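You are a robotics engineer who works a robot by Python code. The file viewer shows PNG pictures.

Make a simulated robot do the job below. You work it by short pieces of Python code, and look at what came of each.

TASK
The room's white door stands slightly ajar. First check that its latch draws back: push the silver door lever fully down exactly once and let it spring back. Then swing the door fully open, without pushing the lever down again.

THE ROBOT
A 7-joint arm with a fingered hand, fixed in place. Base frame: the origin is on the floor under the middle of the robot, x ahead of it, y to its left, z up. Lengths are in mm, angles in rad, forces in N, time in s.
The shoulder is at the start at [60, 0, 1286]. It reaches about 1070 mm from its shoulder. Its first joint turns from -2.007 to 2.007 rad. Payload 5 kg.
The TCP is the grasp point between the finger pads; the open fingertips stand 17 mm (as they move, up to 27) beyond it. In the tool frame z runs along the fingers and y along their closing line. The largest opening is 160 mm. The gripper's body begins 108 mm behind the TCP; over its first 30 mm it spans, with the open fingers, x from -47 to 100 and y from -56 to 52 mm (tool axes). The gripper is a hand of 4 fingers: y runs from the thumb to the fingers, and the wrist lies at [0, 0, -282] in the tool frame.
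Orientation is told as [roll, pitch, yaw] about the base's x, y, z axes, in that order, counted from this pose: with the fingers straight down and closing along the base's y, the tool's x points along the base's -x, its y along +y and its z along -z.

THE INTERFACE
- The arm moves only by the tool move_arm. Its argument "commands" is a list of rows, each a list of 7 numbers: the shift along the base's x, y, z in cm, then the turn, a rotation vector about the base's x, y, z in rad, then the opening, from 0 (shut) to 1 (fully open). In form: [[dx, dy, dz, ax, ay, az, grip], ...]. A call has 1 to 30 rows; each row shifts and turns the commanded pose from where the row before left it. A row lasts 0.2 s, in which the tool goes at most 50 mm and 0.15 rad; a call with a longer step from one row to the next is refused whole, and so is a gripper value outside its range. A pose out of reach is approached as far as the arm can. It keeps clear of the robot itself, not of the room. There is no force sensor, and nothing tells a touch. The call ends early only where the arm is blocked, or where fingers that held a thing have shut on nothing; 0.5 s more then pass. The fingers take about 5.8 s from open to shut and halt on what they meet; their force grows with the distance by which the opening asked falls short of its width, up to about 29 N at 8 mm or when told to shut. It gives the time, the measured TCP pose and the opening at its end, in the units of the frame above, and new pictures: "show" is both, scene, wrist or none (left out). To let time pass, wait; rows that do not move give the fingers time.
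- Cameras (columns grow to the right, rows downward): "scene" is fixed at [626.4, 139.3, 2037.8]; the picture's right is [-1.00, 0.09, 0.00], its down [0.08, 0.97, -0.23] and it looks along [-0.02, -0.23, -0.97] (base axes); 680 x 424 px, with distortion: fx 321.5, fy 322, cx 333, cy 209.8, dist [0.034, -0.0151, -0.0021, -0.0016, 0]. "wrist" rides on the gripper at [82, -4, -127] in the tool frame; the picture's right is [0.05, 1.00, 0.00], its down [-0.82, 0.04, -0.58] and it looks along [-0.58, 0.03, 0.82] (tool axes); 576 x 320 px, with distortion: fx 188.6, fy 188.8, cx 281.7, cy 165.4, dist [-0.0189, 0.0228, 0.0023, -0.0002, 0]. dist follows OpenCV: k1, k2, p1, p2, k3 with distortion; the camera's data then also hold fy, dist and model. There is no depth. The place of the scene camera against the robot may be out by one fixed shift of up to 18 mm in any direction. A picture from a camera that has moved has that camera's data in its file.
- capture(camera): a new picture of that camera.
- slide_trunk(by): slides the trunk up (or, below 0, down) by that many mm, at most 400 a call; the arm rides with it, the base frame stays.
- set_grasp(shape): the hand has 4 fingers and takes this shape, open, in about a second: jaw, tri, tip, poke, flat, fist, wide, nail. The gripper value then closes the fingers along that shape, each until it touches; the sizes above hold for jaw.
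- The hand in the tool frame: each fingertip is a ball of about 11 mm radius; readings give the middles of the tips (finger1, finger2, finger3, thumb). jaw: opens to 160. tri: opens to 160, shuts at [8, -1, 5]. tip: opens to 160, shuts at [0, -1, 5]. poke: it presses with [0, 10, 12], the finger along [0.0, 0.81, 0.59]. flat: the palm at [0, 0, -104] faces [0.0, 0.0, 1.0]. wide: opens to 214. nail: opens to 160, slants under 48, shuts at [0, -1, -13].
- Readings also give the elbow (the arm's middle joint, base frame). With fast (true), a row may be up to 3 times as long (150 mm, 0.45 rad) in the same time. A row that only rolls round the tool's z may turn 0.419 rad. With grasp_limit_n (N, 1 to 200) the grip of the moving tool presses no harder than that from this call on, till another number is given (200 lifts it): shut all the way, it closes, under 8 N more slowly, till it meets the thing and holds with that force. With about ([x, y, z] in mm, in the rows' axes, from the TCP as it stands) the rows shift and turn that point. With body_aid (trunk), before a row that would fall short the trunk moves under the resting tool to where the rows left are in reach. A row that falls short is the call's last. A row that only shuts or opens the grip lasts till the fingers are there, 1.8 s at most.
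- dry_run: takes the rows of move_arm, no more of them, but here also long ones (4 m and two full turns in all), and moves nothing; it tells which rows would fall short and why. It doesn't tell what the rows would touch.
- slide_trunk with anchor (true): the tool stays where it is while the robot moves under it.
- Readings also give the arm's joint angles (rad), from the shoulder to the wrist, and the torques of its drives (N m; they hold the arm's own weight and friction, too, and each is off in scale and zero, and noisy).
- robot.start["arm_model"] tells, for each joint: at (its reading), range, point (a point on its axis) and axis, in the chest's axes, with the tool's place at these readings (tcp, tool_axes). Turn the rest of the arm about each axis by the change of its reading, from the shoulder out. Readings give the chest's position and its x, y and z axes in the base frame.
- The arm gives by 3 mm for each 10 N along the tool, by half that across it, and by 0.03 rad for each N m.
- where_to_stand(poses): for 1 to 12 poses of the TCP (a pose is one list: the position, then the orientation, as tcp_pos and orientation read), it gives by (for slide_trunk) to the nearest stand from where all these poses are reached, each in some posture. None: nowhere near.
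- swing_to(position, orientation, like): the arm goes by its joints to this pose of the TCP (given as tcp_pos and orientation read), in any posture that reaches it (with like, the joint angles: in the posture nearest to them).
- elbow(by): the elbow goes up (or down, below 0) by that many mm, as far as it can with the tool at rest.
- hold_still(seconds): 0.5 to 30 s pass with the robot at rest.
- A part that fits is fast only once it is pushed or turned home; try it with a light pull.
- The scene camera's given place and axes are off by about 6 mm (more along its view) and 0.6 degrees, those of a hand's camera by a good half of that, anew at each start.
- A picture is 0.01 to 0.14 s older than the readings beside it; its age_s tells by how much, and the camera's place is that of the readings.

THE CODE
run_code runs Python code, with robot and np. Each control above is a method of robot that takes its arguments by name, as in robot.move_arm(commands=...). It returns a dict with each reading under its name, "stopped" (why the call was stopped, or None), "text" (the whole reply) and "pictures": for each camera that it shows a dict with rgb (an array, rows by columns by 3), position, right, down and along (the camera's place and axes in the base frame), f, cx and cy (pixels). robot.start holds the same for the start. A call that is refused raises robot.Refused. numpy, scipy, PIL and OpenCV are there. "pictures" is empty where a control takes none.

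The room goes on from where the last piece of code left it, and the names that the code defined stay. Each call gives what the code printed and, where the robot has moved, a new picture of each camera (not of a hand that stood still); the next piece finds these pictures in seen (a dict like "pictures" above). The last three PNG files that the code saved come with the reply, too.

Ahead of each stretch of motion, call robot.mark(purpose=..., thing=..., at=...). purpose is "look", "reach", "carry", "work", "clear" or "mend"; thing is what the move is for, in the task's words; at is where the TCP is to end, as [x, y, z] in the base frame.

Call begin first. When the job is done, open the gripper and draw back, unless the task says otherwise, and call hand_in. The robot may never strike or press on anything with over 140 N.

Request:
begin()

```text
The code runs in /workdir/runs/start0.
time: 0.0
tcp_pos: [465.5, 97.8, 1188.6]
orientation: [-0.001, 0.002, 0.0]
grip_width: 160.2
shape: jaw
fingertips: [[30.3, 89.7, 7.2], [-0.7, 90.1, 6.3], [-30.0, 90.3, 6.8], [0.0, -92.2, 4.3]]
joint angles: [-0.168, 0.089, 0.072, 2.105, -0.309, 1.11, -1.628]
joint torques: [-0.13, -14.93, 0.1, -14.41, 0.05, -0.03, -0.03]
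elbow: [129.3, 14.9, 1669.7]
trunk travel left (down, up): [-895.0, 95.0]
chest position: [0.7, 0.2, 1285.7]
chest axes: [[1.0, -0.0002, 0.0], [0.0002, 1.0, -0.0001], [0.0, 0.0001, 1.0]]
at 0 s; pictures: scene, wrist
```

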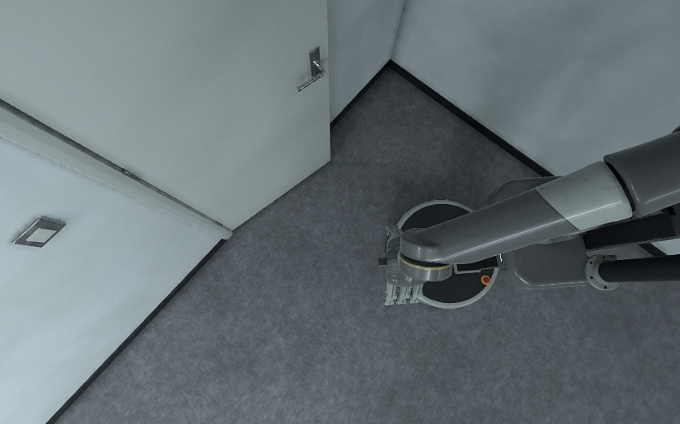

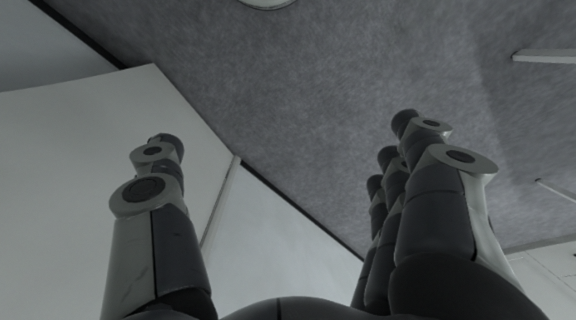

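```python
from PIL import Image
import cv2
s=robot.start
print({k:v for k,v in s.items() if k not in('pictures',)})
for c,p in s['pictures'].items():
    print(c,{k:v for k,v in p.items() if k!='rgb'})
sc=s['pictures']['scene']; wr=s['pictures']['wrist']
Image.fromarray(sc['rgb']).resize((1700,1060),Image.LANCZOS).save('a.png')
Image.fromarray(sc['rgb']).crop((270,20,370,120)).resize((1000,1000),Image.BICUBIC).save('b.png')
Image.fromarray(wr['rgb']).resize((1728,960),Image.LANCZOS).save('c.png')
```

```text
{'stopped': None, 'text': 'time: 0.0\ntcp_pos: [465.5, 97.8, 1188.6]\norientation: [-0.001, 0.002, 0.0]\ngrip_width: 160.2\nshape: jaw\nfingertips: [[30.3, 89.7, 7.2], [-0.7, 90.1, 6.3], [-30.0, 90.3, 6.8], [0.0, -92.2, 4.3]]\njoint angles: [-0.168, 0.089, 0.072, 2.105, -0.309, 1.11, -1.628]\njoint torques: [-0.13, -14.93, 0.1, -14.41, 0.05, -0.03, -0.03]\nelbow: [129.3, 14.9, 1669.7]\ntrunk travel left (down, up): [-895.0, 95.0]\nchest position: [0.7, 0.2, 1285.7]\nchest axes: [[1.0, -0.0002, 0.0], [0.0002, 1.0, -0.0001], [0.0, 0.0001, 1.0]]', 'time': 0.0, 'tcp_pos': [465.5, 97.8, 1188.6], 'orientation': [-0.001, 0.002, 0.0], 'grip_width': 160.2, 'shape': 'jaw', 'fingertips': [[30.3, 89.7, 7.2], [-0.7, 90.1, 6.3], [-30.0, 90.3, 6.8], [0.0, -92.2, 4.3]], 'joint angles': [-0.168, 0.089, 0.072, 2.105, -0.309, 1.11, -1.628], 'joint torques': [-0.13, -14.93, 0.1, -14.41, 0.05, -0.03, -0.03], 'elbow': [129.3, 14.9, 1669.7], 'trunk travel left (down, up)': [-895.0, 95.0], 'chest position': [0.7, 0.2, 1285.7], 'chest axes': [[1.0, -0.0002, 0.0], [0.0002, 1.0, -0.0001], [0.0, 0.0001, 1.0]], 'arm_model': {'at': [-0.1672, 0.08936, 0.07069, 2.10469, -0.3084, 1.11003, -1.62874], 'range': [[-1.95477, 1.95477], [-0.31416, 2.70526], [-2.56563, 2.56563], [0.03491, 2.56563], [-2.86234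, 2.86234], [-2.86234, 2.86234], [-3.00197, 3.00197]], 'point': [[60.0, -0.1, -99.9], [60.0, -0.1, 0.1], [70.2, 1.6, 115.7], [132.3, 14.9, 381.9], [253.9, 44.6, 340.6], [464.7, 96.7, 184.6], [464.7, 96.7, 114.6]], 'axis': [[0.0, 0.0001, -1.0], [-0.1664, 0.9861, 0.0001], [0.088, 0.0148, 0.996], [-0.2355, 0.9719, 0.0064], [0.7884, 0.1949, -0.5835], [0.0507, 0.8645, -0.5], [0.0001, 0.0001, -1.0]], 'slides': [False, False, False, False, False, False, False], 'tcp': [464.7, 96.8, -97.1], 'tool_axes': [[-1.0, 0.0005, -0.0001], [0.0005, 1.0, 0.0001], [0.0001, 0.0001, -1.0]]}}
scene {'position': array([ 626.4,  139.3, 2037.8]), 'right': array([-0.9963,  0.0861,  0.    ]), 'down': array([ 0.0839,  0.9705, -0.2261]), 'along': array([-0.0195, -0.2252, -0.9741]), 'f': 321.5, 'cx': 333.0, 'cy': 209.8, 'fy': 322.0, 'dist': array([ 0.034 , -0.0151, -0.0021, -0.0016,  0.    ]), 'model': 'radial', 'age_s': 0.074}
wrist {'position': array([ 385. ,   92.4, 1317.6]), 'right': array([-5.110e-02,  9.987e-01, -7.000e-04]), 'down': array([0.815 , 0.0421, 0.5779]), 'along': array([ 0.5771,  0.0289, -0.8162]), 'f': 188.6, 'cx': 281.7, 'cy': 165.4, 'fy': 188.8, 'dist': array([-0.0189,  0.0228,  0.0023, -0.0002,  0.    ]), 'model': 'radial', 'age_s': 0.101}
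at 0 s; pictures: a.png, b.png, c.png
```

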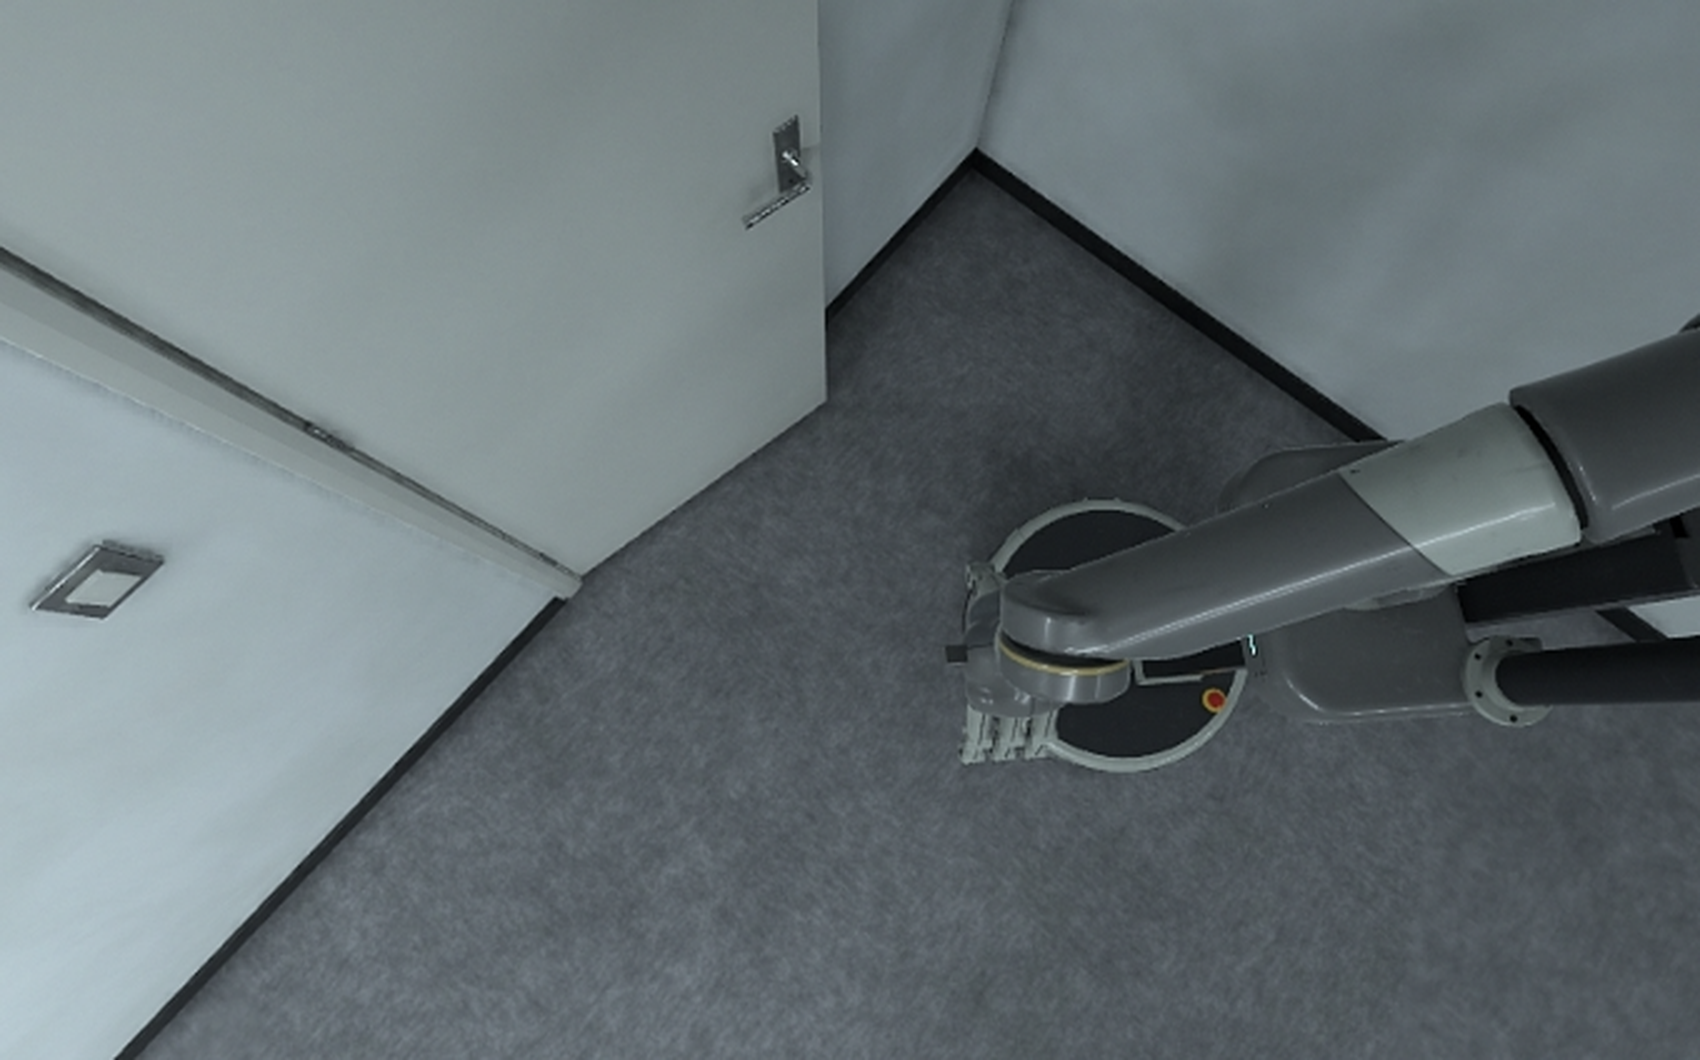

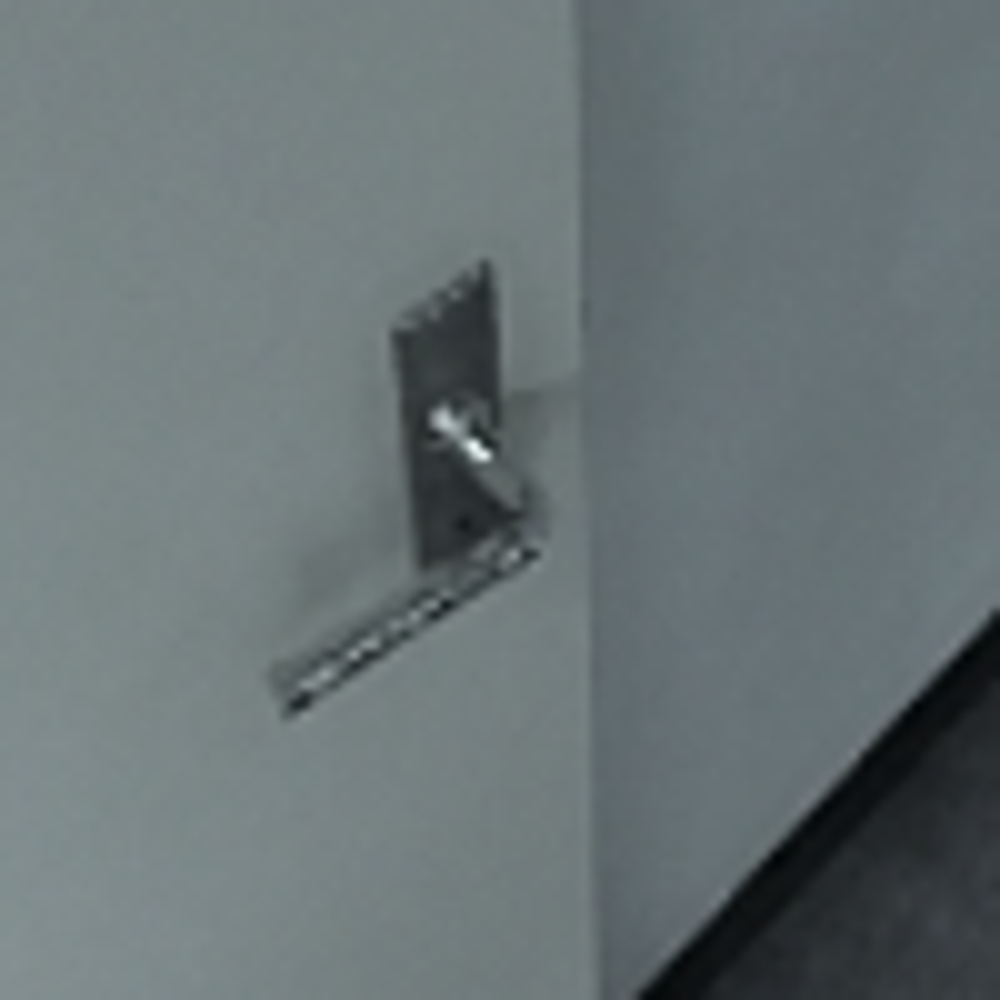

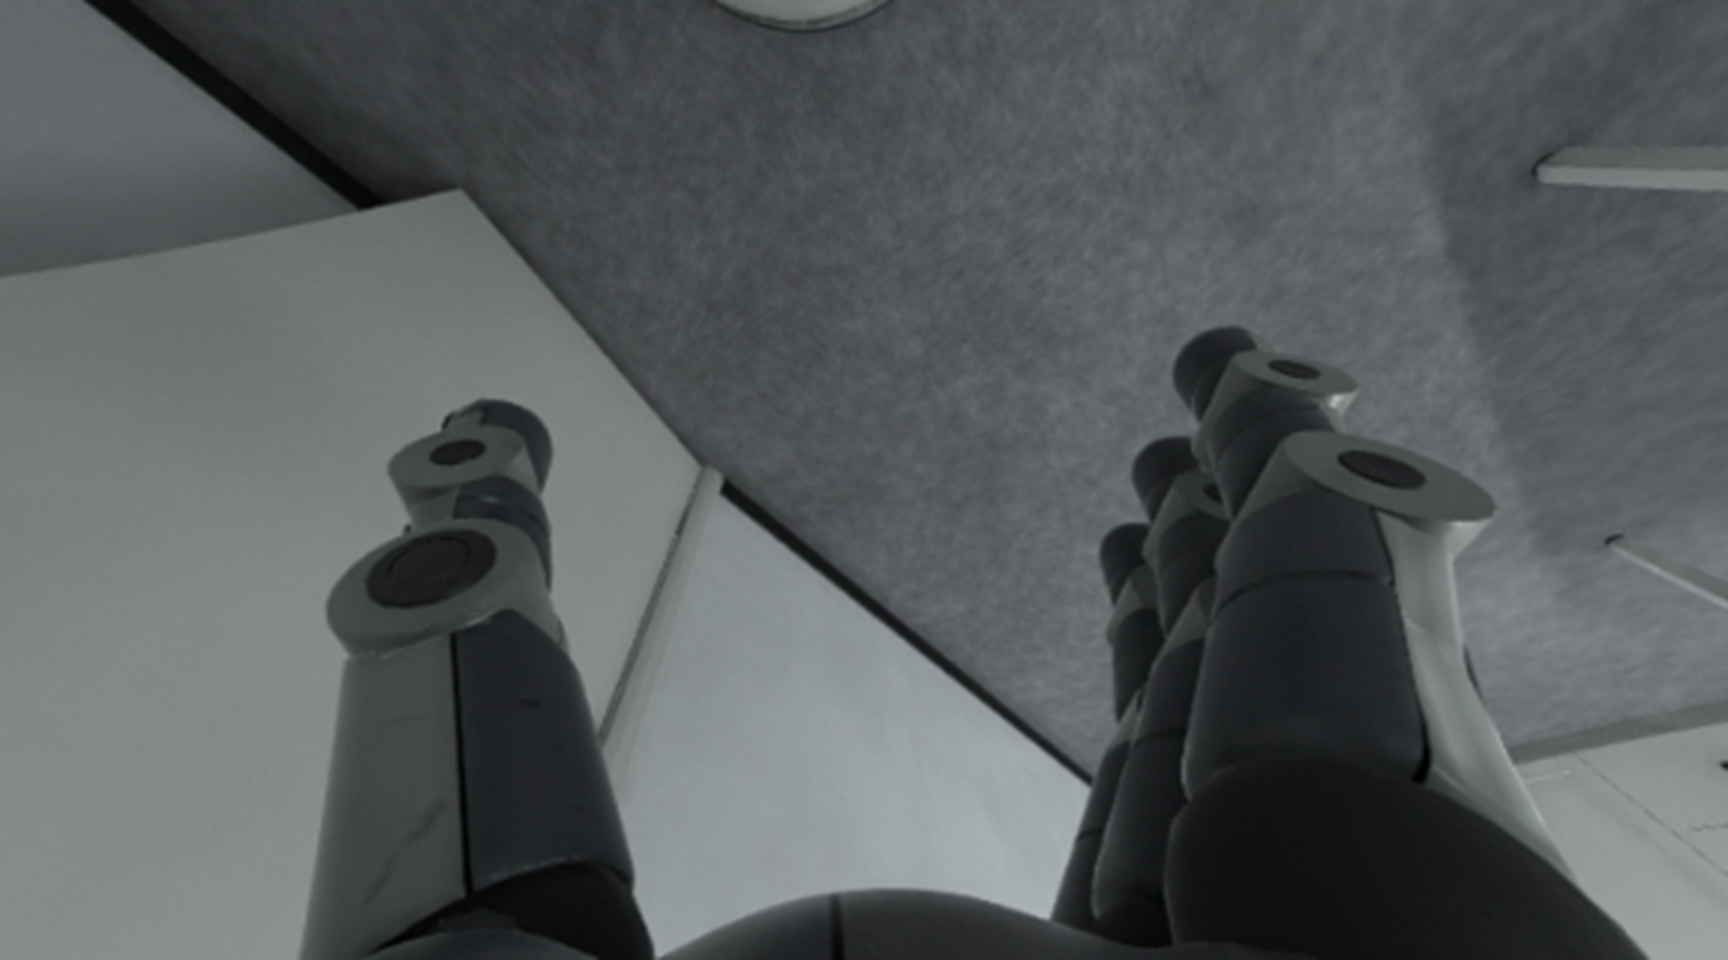

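```python
from scipy.spatial.transform import Rotation as Rot
def ray(p,u,v):
    K=np.array([[p['f'],0,p['cx']],[0,p.get('fy',p['f']),p['cy']],[0,0,1.]])
    n=cv2.undistortPoints(np.array([[[u,v]]],float),K,np.array(p['dist'],float))[0,0]
    d=n[0]*np.array(p['right'])+n[1]*np.array(p['down'])+np.array(p['along'])
    return np.array(p['position'],float),d/np.linalg.norm(d)
def onz(p,u,v,z=0):
    o,d=ray(p,u,v); return o+d*(z-o[2])/d[2]
def onplane(p,u,v,P,n):
    o,d=ray(p,u,v); return o+d*np.dot(P-o,n)/np.dot(d,n)
def proj(p,X):
    X=np.atleast_2d(np.array(X,float))-np.array(p['position'])
    c=np.stack([X@p['right'],X@p['down'],X@p['along']],1)
    K=np.array([[p['f'],0,p['cx']],[0,p.get('fy',p['f']),p['cy']],[0,0,1.]])
    return cv2.projectPoints(c,np.zeros(3),np.zeros(3),K,np.array(p['dist'],float))[0][:,0]
def tri(obs):
    A=np.zeros((3,3));b=np.zeros(3);rs=[]
    for p,u,v in obs:
        o,d=ray(p,u,v);M=np.eye(3)-np.outer(d,d);A+=M;b+=M@o;rs.append((M,o))
    X=np.linalg.solve(A,b);return X,[np.linalg.norm(M@(X-o)) for M,o in rs]
np.set_printoptions(precision=3,suppress=True)
f=lambda x:(x+.5)/2.5-.5
g=lambda x:(x+.5)/3-.5
for n,(u,v) in dict(free=(826,401),hinge=(583,577),frame=(566,598),wall1=(135,1060),corner=(975,172),wall2=(828,322),wall3=(1350,440)).items():
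    print(n,onz(sc,f(u),f(v),0))
for n,(u,v) in dict(free=(461,189),hinge=(703,466),frame=(722,480),wall=(1090,775),w2=(380,203),w3=(135,0),leg=(1540,172),leg2=(1610,541)).items():
    print(n,onz(wr,g(u),g(v),0))
print(tri([(sc,f(826),f(401)),(wr,g(461),g(189))]))
print(tri([(sc,f(583),f(577)),(wr,g(703),g(466))]))
Image.fromarray(sc['rgb']).crop((100,150,260,260)).resize((1440,990),Image.BICUBIC).save('a.png')
```

```text
free [ 575.435 -675.368    0.   ]
hinge [1233.855 -251.393    0.   ]
frame [1277.354 -201.113    0.   ]
wall1 [2229.897  750.389    0.   ]
corner [   89.721 -1331.625     0.   ]
wall2 [ 550.376 -904.646    0.   ]
wall3 [-795.145 -442.198    0.   ]
free [ 577.693 -694.293    0.   ]
hinge [1231.758 -259.281    0.   ]
frame [1275.52  -210.462    0.   ]
wall [2744.541 1281.034    0.   ]
w2 [ 614.196 -869.212    0.   ]
w3 [  342.259 -1118.159     0.   ]
leg [ 454.221 1469.489    0.   ]
leg2 [1349.666 2360.59     0.   ]
(array([ 573.054, -656.814,   55.933]), [np.float64(5.150825352210305), np.float64(5.150825352210324)])
(array([1233.885, -255.886,   -2.475]), [np.float64(4.04596116347567), np.float64(4.045961163475596)])
at 0 s; pictures: a.png
```

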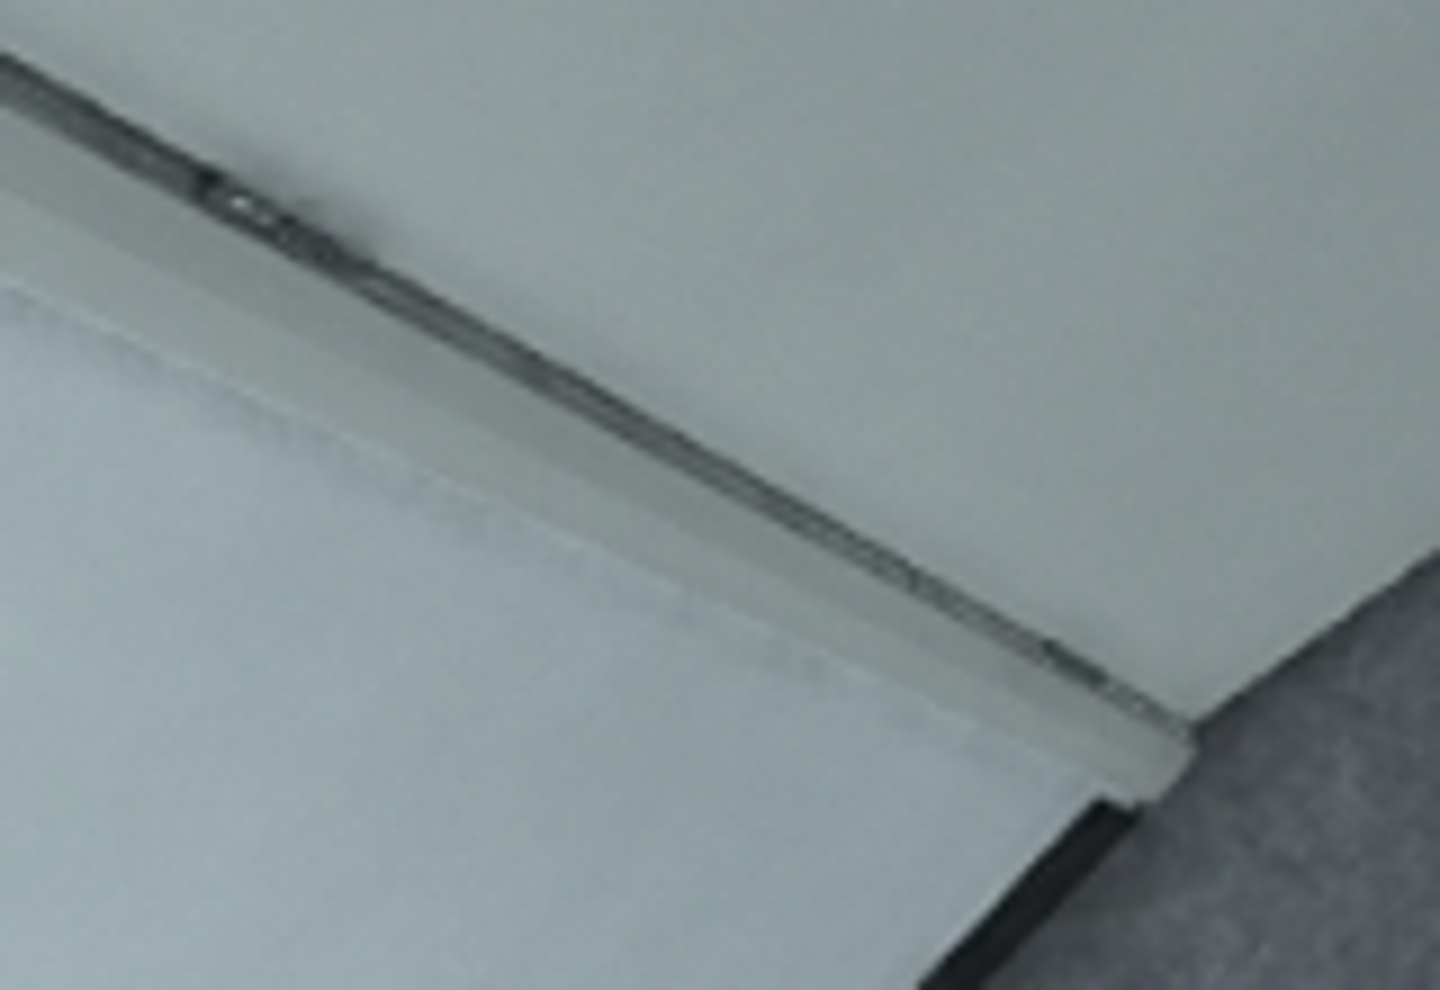

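```python
ims=[robot.capture(camera='scene')['pictures']['scene']['rgb'].astype(float) for _ in range(6)]
avg=np.mean(ims,0)
def crop(rgb,box,k,name,gain=1.0,pts=None):
    im=Image.fromarray(np.clip(rgb*gain,0,255).astype(np.uint8)).crop(box).resize(((box[2]-box[0])*k,(box[3]-box[1])*k),Image.BICUBIC)
    a=np.array(im)
    st=10 if k>=6 else (20 if k>=4 else 50)
    for u in range((box[0]//st+1)*st,box[2],st):
        x=int((u-box[0]+.5)*k);cv2.line(a,(x,0),(x,8),(255,255,0),1);cv2.putText(a,str(u),(x-12,20),0,0.4,(255,255,0),1)
    for v in range((box[1]//st+1)*st,box[3],st):
        y=int((v-box[1]+.5)*k);cv2.line(a,(0,y),(8,y),(255,255,0),1);cv2.putText(a,str(v),(10,y+4),0,0.4,(255,255,0),1)
    if pts is not None:
        for u,v in pts: cv2.circle(a,(int((u-box[0]+.5)*k),int((v-box[1]+.5)*k)),3,(255,0,0),-1)
    Image.fromarray(a).save(name)
crop(avg,(285,35,345,105),14,'a.png',1.5)
H=np.array([1231,-252,0.]);F=np.array([576,-678,0.])
d0=(F-H)/np.linalg.norm(F-H); n0=np.array([d0[1],-d0[0],0]); print(d0,n0,np.linalg.norm(F-H))
def loc(X): return np.array([(X-H)@d0,(X-H)@n0,X[2]])
b=lambda x,y:(270+(x+.5)/10-.5,20+(y+.5)/10-.5)
for nme,(x,y) in dict(tl=(393,335),tr=(492,265),bl=(420,570),spin=(452,420)).items():
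    X=onplane(sc,*b(x,y),H+5*n0,n0);print(nme,X,loc(X))
zs=X[2]
for nme,(x,y) in dict(elb=(525,525),end=(280,695)).items():
    X=onz(sc,*b(x,y),zs);print(nme,X,loc(X))
# vertical edges
for u,v in [(818,0),(822,200),(826,398)]:
    X=onplane(sc,f(u),f(v),H,n0);print('edge sc',X,loc(X))
for u,v in [(0,276),(250,230),(455,190)]:
    X=onplane(wr,g(u),g(v),H,n0);print('edge wr',X,loc(X))
for u,v in [(0,258),(330,437),(550,560)]:
    X=onplane(sc,f(u),f(v),H,n0);print('hinge sc',X,loc(X))
crop(avg,(360,120,680,330),5,'b.png',1.5)
```

```text
[-0.838 -0.545  0.   ] [-0.545  0.838  0.   ] 781.3456341466303
tl [ 641.62  -629.357 1086.534] [ 699.816    5.    1086.534]
tr [ 606.107 -652.454 1087.876] [ 742.179    5.    1087.876]
bl [ 640.797 -629.893  960.429] [700.798   5.    960.429]
spin [ 624.054 -640.782 1027.63 ] [ 720.77    5.   1027.63]
elb [ 601.44  -596.637 1027.63 ] [ 715.66    54.336 1027.63 ]
end [ 692.418 -537.016 1027.63 ] [ 606.886   54.714 1027.63 ]
edge sc [ 573.008 -679.946 1239.215] [ 784.915   -0.    1239.215]
edge sc [ 573.798 -679.432  862.685] [783.972  -0.    862.685]
edge sc [ 575.041 -678.624   13.097] [782.49    0.     13.097]
edge wr [ 576.052 -677.966  747.781] [781.284   0.    747.781]
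edge wr [ 571.284 -681.067  501.683] [786.971  -0.    501.683]
edge wr [ 573.539 -679.601   45.407] [784.281   0.     45.407]
hinge sc [1229.558 -252.938 1471.913] [   1.721    0.    1471.913]
hinge sc [1228.621 -253.547 1062.366] [   2.838    0.    1062.366]
hinge sc [1234.208 -249.914  243.644] [ -3.827   0.    243.644]
at 0 s; pictures: a.png, b.png
```

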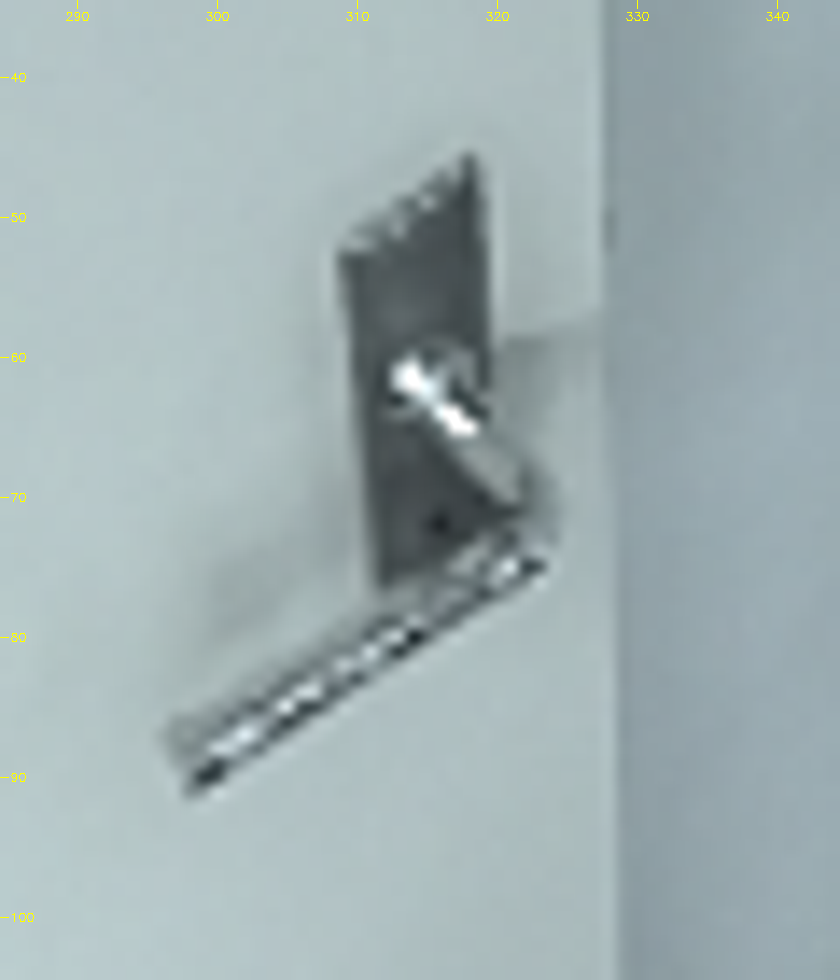

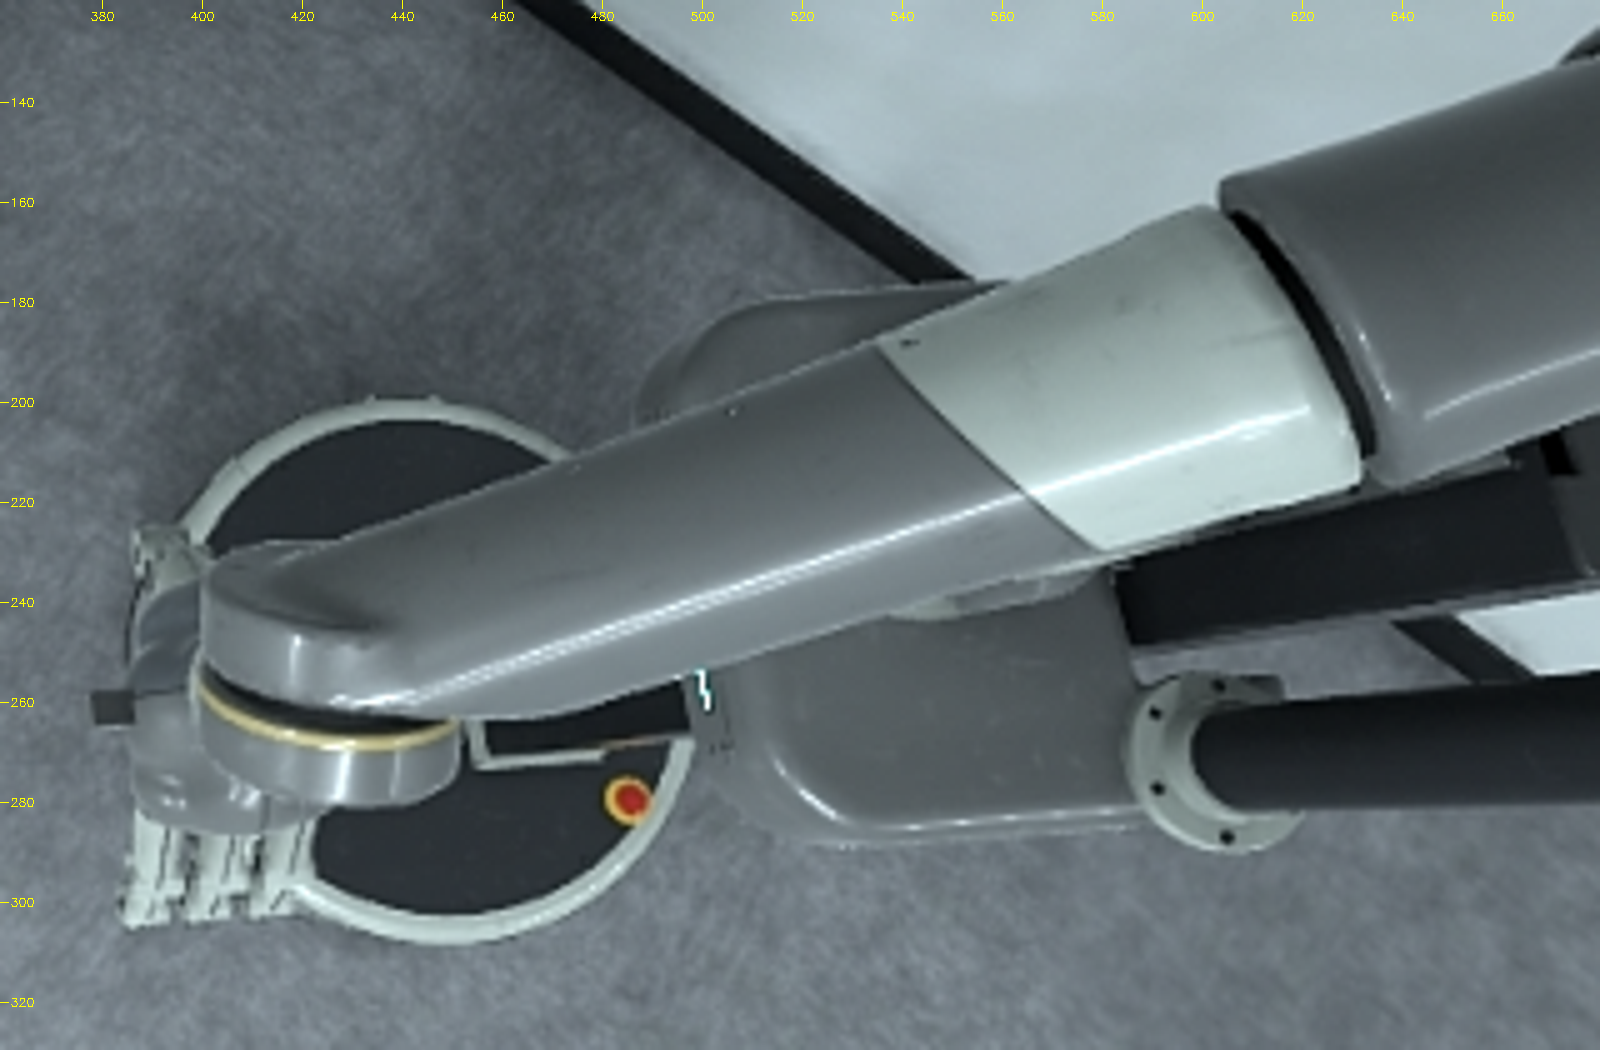

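```python
R0=np.diag([-1.,1,-1]); Z=np.array([0,0,1.])
def o2R(o): return Rot.from_euler('xyz',o).as_matrix()@R0
def R2o(R): return Rot.from_matrix(R@R0.T).as_euler('xyz')
def mkR(z,y):
    z=np.array(z,float);z/=np.linalg.norm(z);y=np.array(y,float);y-=z*(y@z);y/=np.linalg.norm(y)
    return np.stack([np.cross(y,z),y,z],1)
def rows_from(poses,P,R,grip=1.0):
    rows=[]
    for i,(p,r) in enumerate(poses):
        gg=grip[i] if hasattr(grip,'__len__') else grip
        rows.append([*map(float,(p-P)/10),*map(float,Rot.from_matrix(r@R.T).as_rotvec()),float(gg)]);P,R=p,r
    return rows
def chk(rows):
    a=np.array(rows);print(len(a),'rows; max step',np.linalg.norm(a[:,:3],axis=1).max()*10,np.linalg.norm(a[:,3:6],axis=1).max())
def ease(N,k=3):
    w=np.array([min(1,(i+1)/(k+1),(N-i)/(k+1)) for i in range(N)]);return np.cumsum(w)/w.sum()
def line(P,R,P1,R1,N,k=2,ctrl=None):
    rv=Rot.from_matrix(R1@R.T).as_rotvec();out=[]
    for t in ease(N,k):
        p=P+(P1-P)*t if ctrl is None else (1-t)**2*P+2*t*(1-t)*ctrl+t*t*P1
        out.append((p,Rot.from_rotvec(rv*t).as_matrix()@R))
    return out
am=s['arm_model']
def fk(q,chest=np.array(s['chest position'])):
    Rr=np.eye(3);t=np.zeros(3);pts=[];axs=[]
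    for i in range(7):
        a=np.array(am['axis'][i]);a=a/np.linalg.norm(a);p=np.array(am['point'][i])
        pts.append(Rr@p+t+chest);axs.append(Rr@a)
        Ri=Rot.from_rotvec(a*(q[i]-am['at'][i])).as_matrix()
        t=t+Rr@(p-Ri@p);Rr=Rr@Ri
    return Rr@np.array(am['tcp'])+t+chest,Rr@np.array(am['tool_axes']).T,np.array(pts),np.array(axs)
def jac(q,chest=np.array(s['chest position'])):
    P,R,pts,axs=fk(q,chest);return np.vstack([np.cross(axs,(P-pts)/1000).T,axs.T])
def ik(q,P,R):
    q=np.array(q,float)
    for _ in range(40):
        p,r,_,_=fk(q);e=np.r_[(P-p)/1000,Rot.from_matrix(R@r.T).as_rotvec()]
        if np.linalg.norm(e)<1e-4:break
        J=jac(q);q+=J.T@np.linalg.solve(J@J.T+1e-4*np.eye(6),e)
        q=np.clip(q,np.array(am['range'])[:,0],np.array(am['range'])[:,1])
    return q,np.linalg.norm(e)
Pc=np.array(s['tcp_pos']);Rc=o2R(s['orientation'])
W=lambda a,b_,z:H+a*d0+b_*n0+z*Z
for nm,y,dz in (('thumb up',-Z,-40),('fingers up',Z,-40)):
    R1=mkR(-n0,y);P1=W(632,175,1028+dz)
    ps=line(Pc,Rc,P1,R1,22)
    rows=rows_from(ps,Pc,Rc);chk(rows)
    print(nm,P1,robot.dry_run(commands=rows)['text'])
    q=s['joint angles']
    for i,(p,r) in enumerate(ps):
        q,e=ik(q,p,r)
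        if i%4==1:print(q,round(e,4),fk(q)[2][3],fk(q)[2][5])
```

```text
22 rows; max step 29.99438755753666 0.08256808329181224
thumb up [ 605.784 -449.873  988.   ] every row is in reach
fingertips at the last pose, as now bent (base frame): [[583.0, -473.0, 899.0], [609.0, -457.0, 899.0], [634.0, -440.0, 899.0], [607.0, -455.0, 1081.0]]
[-0.168  0.104  0.058  2.118 -0.398  1.074 -1.592] 0.0 [ 138.764   15.604 1666.443] [ 466.484   91.978 1459.38 ]
[-0.185  0.188 -0.031  2.202 -0.808  0.886 -1.34 ] 0.0 [ 170.134   19.289 1658.466] [ 464.135   63.53  1398.245]
[-0.259  0.362 -0.224  2.276 -1.415  0.733 -0.845] 0.0001 [ 230.355   35.952 1633.874] [ 458.076   21.714 1311.308]
[-0.28   0.679 -0.414  2.267 -2.157  0.812 -0.227] 0.0 [ 325.564   59.583 1564.247] [ 451.986  -40.794 1203.622]
[-0.185  1.089 -0.521  2.098 -2.583  1.13   0.04 ] 0.0001 [ 416.863   46.863 1434.749] [ 449.586 -129.087 1082.501]
[-0.093  1.422 -0.62   1.837 -2.662  1.329  0.07 ] 0.0 [ 448.506   13.222 1311.481] [ 452.208 -213.717  988.073]
22 rows; max step 29.99438755753666 0.13691501683856463
fingers up [ 605.784 -449.873  988.   ] would fall short: row 8, 9, 10, 11, 12, 13 (row 8: joint 4 at its end (1 is at the shoulder); short by 6.0 mm and 0.035 rad; another posture of the arm reaches the last pose; with body_aid the robot looks for a place from which the rows are in reach)
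fingertips at the last pose, as now bent (base frame): [[634.0, -441.0, 1079.0], [608.0, -457.0, 1079.0], [583.0, -473.0, 1079.0], [607.0, -454.0, 897.0]]
[-0.129  0.045  0.036  2.191 -0.243  0.944 -1.566] 0.0 [ 116.994    8.808 1670.48 ] [ 446.12    63.965 1458.956]
[ 0.008 -0.003 -0.138  2.482  0.396  0.235 -1.717] 0.0 [  98.479   -5.672 1672.793] [ 368.781  -45.25  1387.35 ]
[-0.91   1.445 -1.527  2.566  1.871  1.75  -3.002] 0.0455 [ 327.607  279.019 1332.554] [ 335.742 -112.902 1283.181]
[-0.699  1.557 -1.156  2.495  2.659  1.595 -2.808] 0.0 [ 380.183  221.56  1275.41 ] [ 317.706 -152.028 1163.003]
[-0.275  1.328 -0.728  2.22   2.862  1.497 -3.002] 0.3426 [ 436.135   78.538 1349.985] [ 362.492 -175.103 1056.132]
[ 0.032  1.273 -0.428  1.991  2.862  1.512 -3.002] 0.6153 [ 440.373  -28.558 1364.876] [ 416.737 -183.569 1002.219]
at 0 s; pictures: scene, wrist
```

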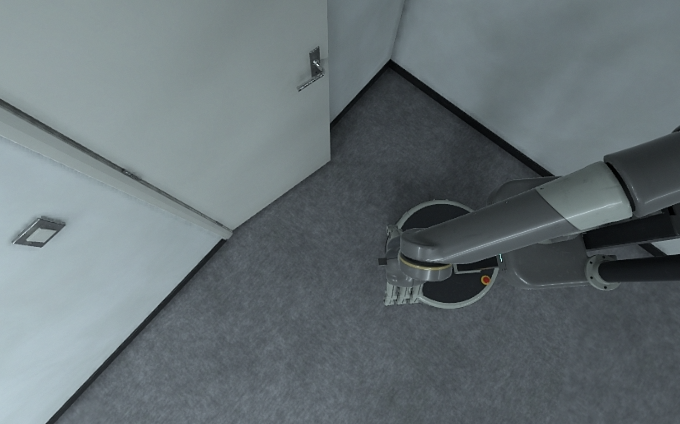

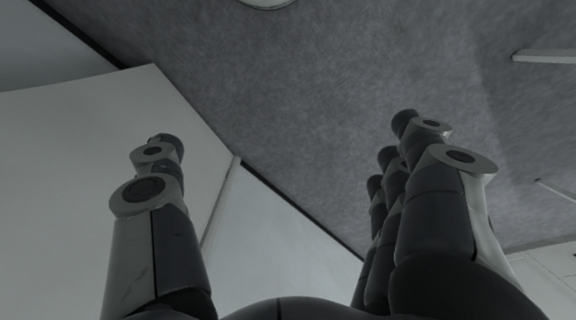

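```python
def tool(X,P=Pc,R=Rc): return R.T@(X-P)
for nm,(u,v),xx in (('th distal',(457,452),12),('th mid',(432,568),13),('f1 distal',(1293,369),42),('f1 mid',(1382,468),43),('th tip',(510,440),0),('f1 tip',(1222,372),30)):
    print(nm,tool(onplane(wr,g(u),g(v),Pc+Rc[:,0]*xx,Rc[:,0])))
def dn(phi):  # phi: azimuth of the door from its hinge
    d=np.array([np.cos(phi),np.sin(phi),0]);return d,np.array([d[1],-d[0],0])
phi0=np.arctan2(d0[1],d0[0])%(2*np.pi);print(np.degrees(phi0))
def pushpose(phi,az,pitch,zt,inn=25,off=53,tip=np.array([0,-92.5,4.])):
    d,n=dn(phi);T=H+(783-inn)*d-off*n+zt*Z
    z=np.array([np.cos(az)*np.cos(pitch),np.sin(az)*np.cos(pitch),-np.sin(pitch)])
    R=mkR(z,[-np.sin(az),np.cos(az),0]);return T-R@tip,R
rad=np.radians
R1=mkR(-n0,-Z);S=W(720,50,1028)
def roll(P,R,a,S=S,n=n0):
    Q=Rot.from_rotvec(n*a).as_matrix();return S+Q@(P-S),Q@R
for zt,pitch in ((1200,30),(1200,45),(1300,40),(1150,20),(900,30)):
    C=W(632,50,960)
    ps=[(W(632,175,988),R1),(C,R1),roll(C,R1,.4),roll(C,R1,.8),roll(C,R1,.4),(C,R1),(W(640,130,985),R1)]
    p,r=pushpose(phi0,rad(-10),rad(pitch),zt,inn=-50,off=-30);ps.append((p,r))
    ps.append(pushpose(phi0,rad(0),rad(pitch),zt,inn=-30,off=65))
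    for ph,az in ((213,0),(200,0),(185,-5),(170,-12),(155,-20),(140,-25),(125,-30),(115,-30)):
        ps.append(pushpose(rad(ph),rad(az),rad(pitch),zt))
    try: print(zt,pitch,robot.dry_run(commands=rows_from(ps,Pc,Rc))['text'])
    except Exception as e: print(e)
print(loc(roll(C,R1,.8)[0]))
```

```text
th distal [ 12.    -88.739 -20.628]
th mid [ 13.    -71.462 -58.611]
f1 distal [ 42.     83.875 -24.529]
f1 mid [ 43.     69.933 -63.218]
th tip [  0.    -93.067   5.416]
f1 tip [30.    90.629  3.259]
213.03923824421238
1200 30 would fall short: row 13, 14, 15, 16, 17 (row 13: joint 4 at its end (1 is at the shoulder); short by 172.0 mm and 0.105 rad; no clear posture reaches the last pose from here; with body_aid the robot looks for a place from which the rows are in reach)
fingertips at the last pose, as now bent (base frame): [[942.0, 576.0, 1173.0], [955.0, 568.0, 1199.0], [968.0, 561.0, 1225.0], [862.0, 412.0, 1200.0]]
1200 45 would fall short: row 13, 14, 15, 17 (row 13: joint 4 at its end (1 is at the shoulder); short by 98.0 mm and 0.07 rad; no clear posture reaches the last pose from here; with body_aid the robot looks for a place from which the rows are in reach)
fingertips at the last pose, as now bent (base frame): [[937.0, 579.0, 1177.0], [955.0, 569.0, 1198.0], [973.0, 558.0, 1219.0], [862.0, 412.0, 1200.0]]
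1300 40 would fall short: row 13, 14, 15, 16, 17 (row 13: joint 2 at its end (1 is at the shoulder); short by 111.0 mm and 0.07 rad; no clear posture reaches the last pose from here; with body_aid the robot looks for a place from which the rows are in reach)
fingertips at the last pose, as now bent (base frame): [[939.0, 578.0, 1275.0], [955.0, 569.0, 1298.0], [972.0, 559.0, 1321.0], [862.0, 412.0, 1300.0]]
1150 20 would fall short: row 13, 14, 15, 16, 17 (row 13: joint 4 at its end (1 is at the shoulder); short by 191.0 mm and 0.122 rad; no clear posture reaches the last pose from here; with body_aid the robot looks for a place from which the rows are in reach)
fingertips at the last pose, as now bent (base frame): [[947.0, 573.0, 1121.0], [956.0, 568.0, 1149.0], [964.0, 563.0, 1177.0], [862.0, 412.0, 1150.0]]
900 30 would fall short: row 16, 17 (row 16: the arm is stretched; short by 7.0 mm and 0.0 rad; no clear posture reaches the last pose from here; with body_aid the robot looks for a place from which the rows are in reach)
fingertips at the last pose, as now bent (base frame): [[942.0, 576.0, 873.0], [955.0, 568.0, 899.0], [968.0, 561.0, 925.0], [862.0, 412.0, 900.0]]
[707.47   50.    917.497]
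at 0 s; pictures: scene, wrist
```

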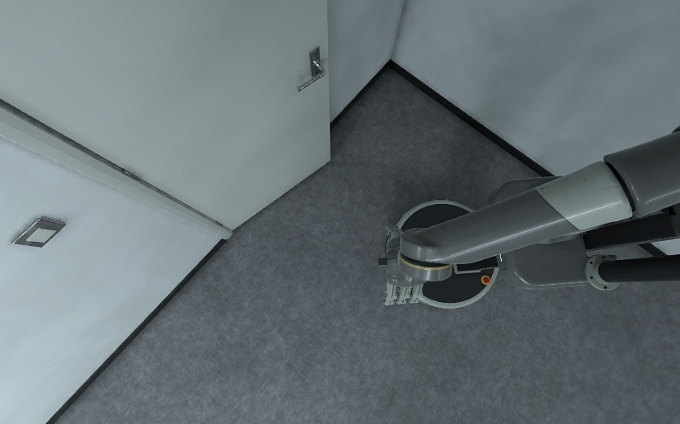

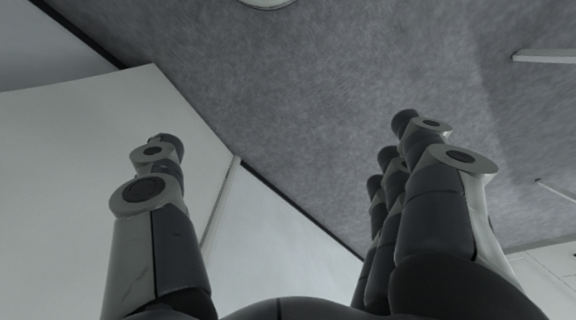

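```python
pt=rad(12)
Rp=mkR(-n0*np.cos(pt)-Z*np.sin(pt),-Z); Lt=np.array([0,-70,-7.])
C=W(630,55,1028)-Rp@Lt; Pre=C+110*n0+35*Z
base=[(Pre,Rp),(C,Rp),roll(C,Rp,.4),roll(C,Rp,.8),roll(C,Rp,.4),(C,Rp),(C+80*n0+40*Z,Rp)]
r=robot.dry_run(commands=rows_from(base,Pc,Rc));print({k:v for k,v in r.items() if k!='pictures'})
for zt in (1180,1250,1330):
  for pm in (45,52,60):
    for psi in (25,45):
        ps=list(base)
        ps.append(pushpose(phi0,rad(-10),rad(35),zt,inn=-50,off=-30))
        for ph,az,pi in ((213,0,35),(200,10,38),(190,psi*.6+5,(38+pm)/2),(180,psi*.85,pm),(170,psi-10,pm),(160,psi-20,pm),(150,psi*.9-30,pm-3),(140,-15,40),(125,-20,30)):
            ps.append(pushpose(rad(ph),rad(az),rad(pi),zt))
        print(zt,pm,psi,robot.dry_run(commands=rows_from(ps,Pc,Rc))['text'].split('\n')[0][:150])
```

```text
{'stopped': None, 'text': 'every row is in reach\nfingertips at the last pose, as now bent (base frame): [[593.0, -483.0, 909.0], [618.0, -467.0, 909.0], [643.0, -450.0, 909.0], [637.0, -496.0, 1087.0]]', 'every row is in reach': '', 'fingertips at the last pose, as now bent (base frame)': [[593.0, -483.0, 909.0], [618.0, -467.0, 909.0], [643.0, -450.0, 909.0], [637.0, -496.0, 1087.0]]}
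1180 45 25 would fall short: row 8, 9, 10, 11, 12, 13, 14, 15 (row 8: joint 5 at its end (1 is at the shoulder); short by 225.0 mm and 1.379 rad; another posture
1180 45 45 would fall short: row 8, 9, 10, 11, 12, 13, 14, 15, 16 (row 8: joint 5 at its end (1 is at the shoulder); short by 225.0 mm and 1.379 rad; another pos
1180 52 25 would fall short: row 8, 9, 10, 11, 12, 13, 14, 15 (row 8: joint 5 at its end (1 is at the shoulder); short by 225.0 mm and 1.379 rad; another posture
1180 52 45 would fall short: row 8, 9, 10, 11, 12, 13, 14, 15, 16 (row 8: joint 5 at its end (1 is at the shoulder); short by 225.0 mm and 1.379 rad; another pos
1180 60 25 would fall short: row 8, 9, 10, 11, 12, 13, 14 (row 8: joint 5 at its end (1 is at the shoulder); short by 225.0 mm and 1.379 rad; another posture of 
1180 60 45 would fall short: row 8, 9, 10, 11, 12, 13, 14, 15 (row 8: joint 5 at its end (1 is at the shoulder); short by 225.0 mm and 1.379 rad; another posture
1250 45 25 would fall short: row 8, 9, 10, 11, 12, 13, 14, 15 (row 8: joint 5 at its end (1 is at the shoulder); short by 280.0 mm and 1.379 rad; another posture
1250 45 45 would fall short: row 8, 9, 10, 11, 12, 13, 14, 15, 16 (row 8: joint 5 at its end (1 is at the shoulder); short by 280.0 mm and 1.379 rad; another pos
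1250 52 25 would fall short: row 8, 9, 10, 11, 12, 13, 14, 15 (row 8: joint 5 at its end (1 is at the shoulder); short by 280.0 mm and 1.379 rad; another posture
1250 52 45 would fall short: row 8, 9, 10, 11, 12, 13, 14, 15, 16 (row 8: joint 5 at its end (1 is at the shoulder); short by 280.0 mm and 1.379 rad; another pos
1250 60 25 would fall short: row 8, 9, 10, 11, 12, 13, 14 (row 8: joint 5 at its end (1 is at the shoulder); short by 280.0 mm and 1.379 rad; another posture of 
1250 60 45 would fall short: row 8, 9, 10, 11, 12, 13, 14, 15 (row 8: joint 5 at its end (1 is at the shoulder); short by 280.0 mm and 1.379 rad; another posture
1330 45 25 would fall short: row 8, 9, 10, 11, 12, 13, 14, 15 (row 8: joint 5 at its end (1 is at the shoulder); short by 349.0 mm and 1.396 rad; another posture
1330 45 45 would fall short: row 8, 9, 10, 11, 12, 13, 14, 15 (row 8: joint 5 at its end (1 is at the shoulder); short by 349.0 mm and 1.396 rad; another posture
1330 52 25 would fall short: row 8, 9, 10, 11, 12, 13, 14, 15 (row 8: joint 5 at its end (1 is at the shoulder); short by 349.0 mm and 1.396 rad; another posture
1330 52 45 would fall short: row 8, 9, 10, 11, 12, 13, 14, 15 (row 8: joint 5 at its end (1 is at the shoulder); short by 349.0 mm and 1.396 rad; another posture
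1330 60 25 would fall short: row 8, 9, 10, 11, 12, 13 (row 8: joint 5 at its end (1 is at the shoulder); short by 349.0 mm and 1.396 rad; another posture of the 
1330 60 45 would fall short: row 8, 9, 10, 11, 12, 13, 14, 15 (row 8: joint 5 at its end (1 is at the shoulder); short by 349.0 mm and 1.396 rad; another posture
at 0 s; pictures: scene, wrist
```

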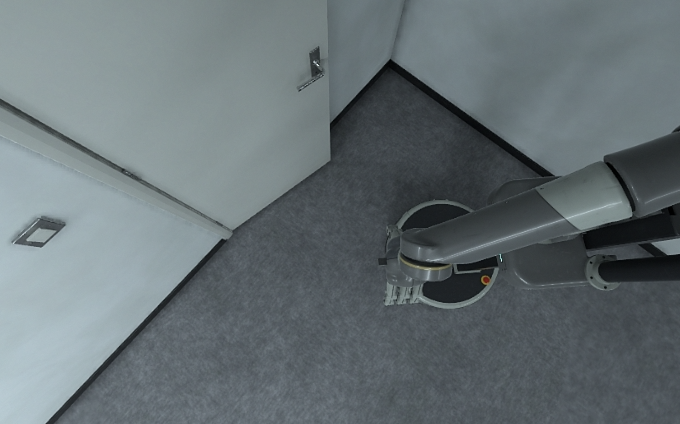

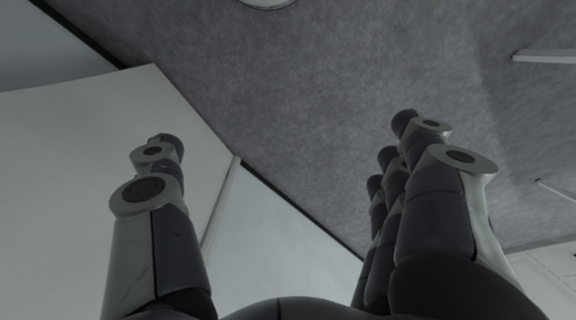

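```python
def ori(az,pitch,rho=0):
    az,pitch,rho=rad([az,pitch,rho])
    z=np.array([np.cos(az)*np.cos(pitch),np.sin(az)*np.cos(pitch),-np.sin(pitch)])
    return mkR(z,[-np.sin(az),np.cos(az),0])@Rot.from_rotvec([0,0,rho]).as_matrix()
print(np.abs(ori(-56.96,12,-90)-Rp).max())
body=np.array([[x,y,z] for x in np.linspace(-48,50,8) for y in np.linspace(-56,54,12) for z in (-106,-135,-167)]+[[100,y,z] for y in (-30,0,30) for z in (-108,-150)])
def doorclear(pts,phi,w=783,t=42):
    d,n=dn(phi);a=(pts-H)@d;b_=(pts-H)@n
    da=a-w;db=np.maximum(b_,-t-b_)
    return np.where((da>0)|(db>0),np.hypot(np.maximum(da,0),np.maximum(db,0)),np.maximum(da,db))
for zt in (1200,1260,1320):
  for pm in (45,52,58):
    for psi in (25,45):
        ps=list(base)
        ps.append((W(740,110,zt-30),ori(-55,50,-25)))
        ps.append((W(790,50,zt),ori(-25,48,0)))
        cl=[]
        for ph,az,pi in ((213,0,40),(200,10,40),(190,psi*.6+5,(40+pm)/2),(180,psi*.85,pm),(170,psi-10,pm),(160,psi-20,pm),(150,psi*.9-30,pm-3),(140,-15,42),(125,-20,30)):
            ps.append(pushpose(rad(ph),rad(az),rad(pi),zt));p,r=ps[-1];cl.append(int(doorclear(p+body@r.T,rad(ph)).min()))
        print(zt,pm,psi,cl,robot.dry_run(commands=rows_from(ps,Pc,Rc))['text'].split('\n')[0][:130])
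```

```text
1.1145238400733781e-05
1200 45 25 [6, 19, 29, 29, 30, 30, 34, 35, 58] would fall short: row 14, 15, 16, 17, 18 (row 14: joint 4 at its end (1 is at the shoulder); short by 52.0 mm and 0.035 rad; anoth
1200 45 45 [6, 19, 33, 33, 35, 35, 39, 35, 58] would fall short: row 15, 16, 17, 18 (row 15: joint 4 at its end (1 is at the shoulder); short by 121.0 mm and 0.157 rad; another 
1200 52 25 [6, 19, 22, 16, 17, 17, 22, 35, 58] would fall short: row 14, 15, 16, 17, 18 (row 14: joint 4 at its end (1 is at the shoulder); short by 12.0 mm and 0.017 rad; anoth
1200 52 45 [6, 19, 27, 21, 22, 22, 26, 35, 58] would fall short: row 15, 16, 17, 18 (row 15: joint 4 at its end (1 is at the shoulder); short by 84.0 mm and 0.105 rad; another p
1200 58 25 [6, 19, 16, 4, 6, 6, 10, 35, 58] would fall short: row 16, 17, 18 (row 16: joint 2, 5 at its end (1 is at the shoulder); short by 24.0 mm and 0.052 rad; another po
1200 58 45 [6, 19, 21, 11, 13, 13, 16, 35, 58] would fall short: row 17, 18 (row 17: joint 2, 5 at its end (1 is at the shoulder); short by 117.0 mm and 0.367 rad; another postu
1260 45 25 [6, 19, 29, 29, 30, 30, 34, 35, 58] would fall short: row 14, 15, 16, 17, 18 (row 14: joint 2, 4 at its end (1 is at the shoulder); short by 29.0 mm and 0.017 rad; an
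1260 45 45 [6, 19, 33, 33, 35, 35, 39, 35, 58] would fall short: row 15, 16, 17, 18 (row 15: joint 2, 4 at its end (1 is at the shoulder); short by 94.0 mm and 0.105 rad; anothe
1260 52 25 [6, 19, 22, 16, 17, 17, 22, 35, 58] would fall short: row 14, 15, 16, 17, 18 (row 14: joint 2 at its end (1 is at the shoulder); short by 23.0 mm and 0.017 rad; anoth
1260 52 45 [6, 19, 27, 21, 22, 22, 26, 35, 58] would fall short: row 15, 16, 17, 18 (row 15: joint 2 at its end (1 is at the shoulder); short by 101.0 mm and 0.122 rad; another 
1260 58 25 [6, 19, 16, 4, 6, 6, 10, 35, 58] would fall short: row 14, 15, 16, 17, 18 (row 14: joint 2 at its end (1 is at the shoulder); short by 12.0 mm and 0.017 rad; anoth
1260 58 45 [6, 19, 21, 11, 13, 13, 16, 35, 58] would fall short: row 15, 16, 17, 18 (row 15: joint 2 at its end (1 is at the shoulder); short by 93.0 mm and 0.105 rad; another p
1320 45 25 [6, 19, 29, 29, 30, 30, 34, 35, 58] would fall short: row 14, 15, 16, 17, 18 (row 14: joint 2 at its end (1 is at the shoulder); short by 67.0 mm and 0.052 rad; anoth
1320 45 45 [6, 19, 33, 33, 35, 35, 39, 35, 58] would fall short: row 15, 16, 17, 18 (row 15: joint 2 at its end (1 is at the shoulder); short by 141.0 mm and 0.175 rad; another 
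1320 52 25 [6, 19, 22, 16, 17, 17, 22, 35, 58] would fall short: row 14, 15, 16, 17, 18 (row 14: joint 2 at its end (1 is at the shoulder); short by 62.0 mm and 0.052 rad; anoth
1320 52 45 [6, 19, 27, 21, 22, 22, 26, 35, 58] would fall short: row 15, 16, 17, 18 (row 15: joint 2 at its end (1 is at the shoulder); short by 144.0 mm and 0.175 rad; another 
1320 58 25 [6, 19, 16, 4, 6, 6, 10, 35, 58] would fall short: row 14, 15, 16, 17, 18 (row 14: joint 2 at its end (1 is at the shoulder); short by 47.0 mm and 0.035 rad; anoth
1320 58 45 [6, 19, 21, 11, 13, 13, 16, 35, 58] would fall short: row 15, 16, 17, 18 (row 15: joint 2 at its end (1 is at the shoulder); short by 144.0 mm and 0.175 rad; another
at 0 s; pictures: scene, wrist
```

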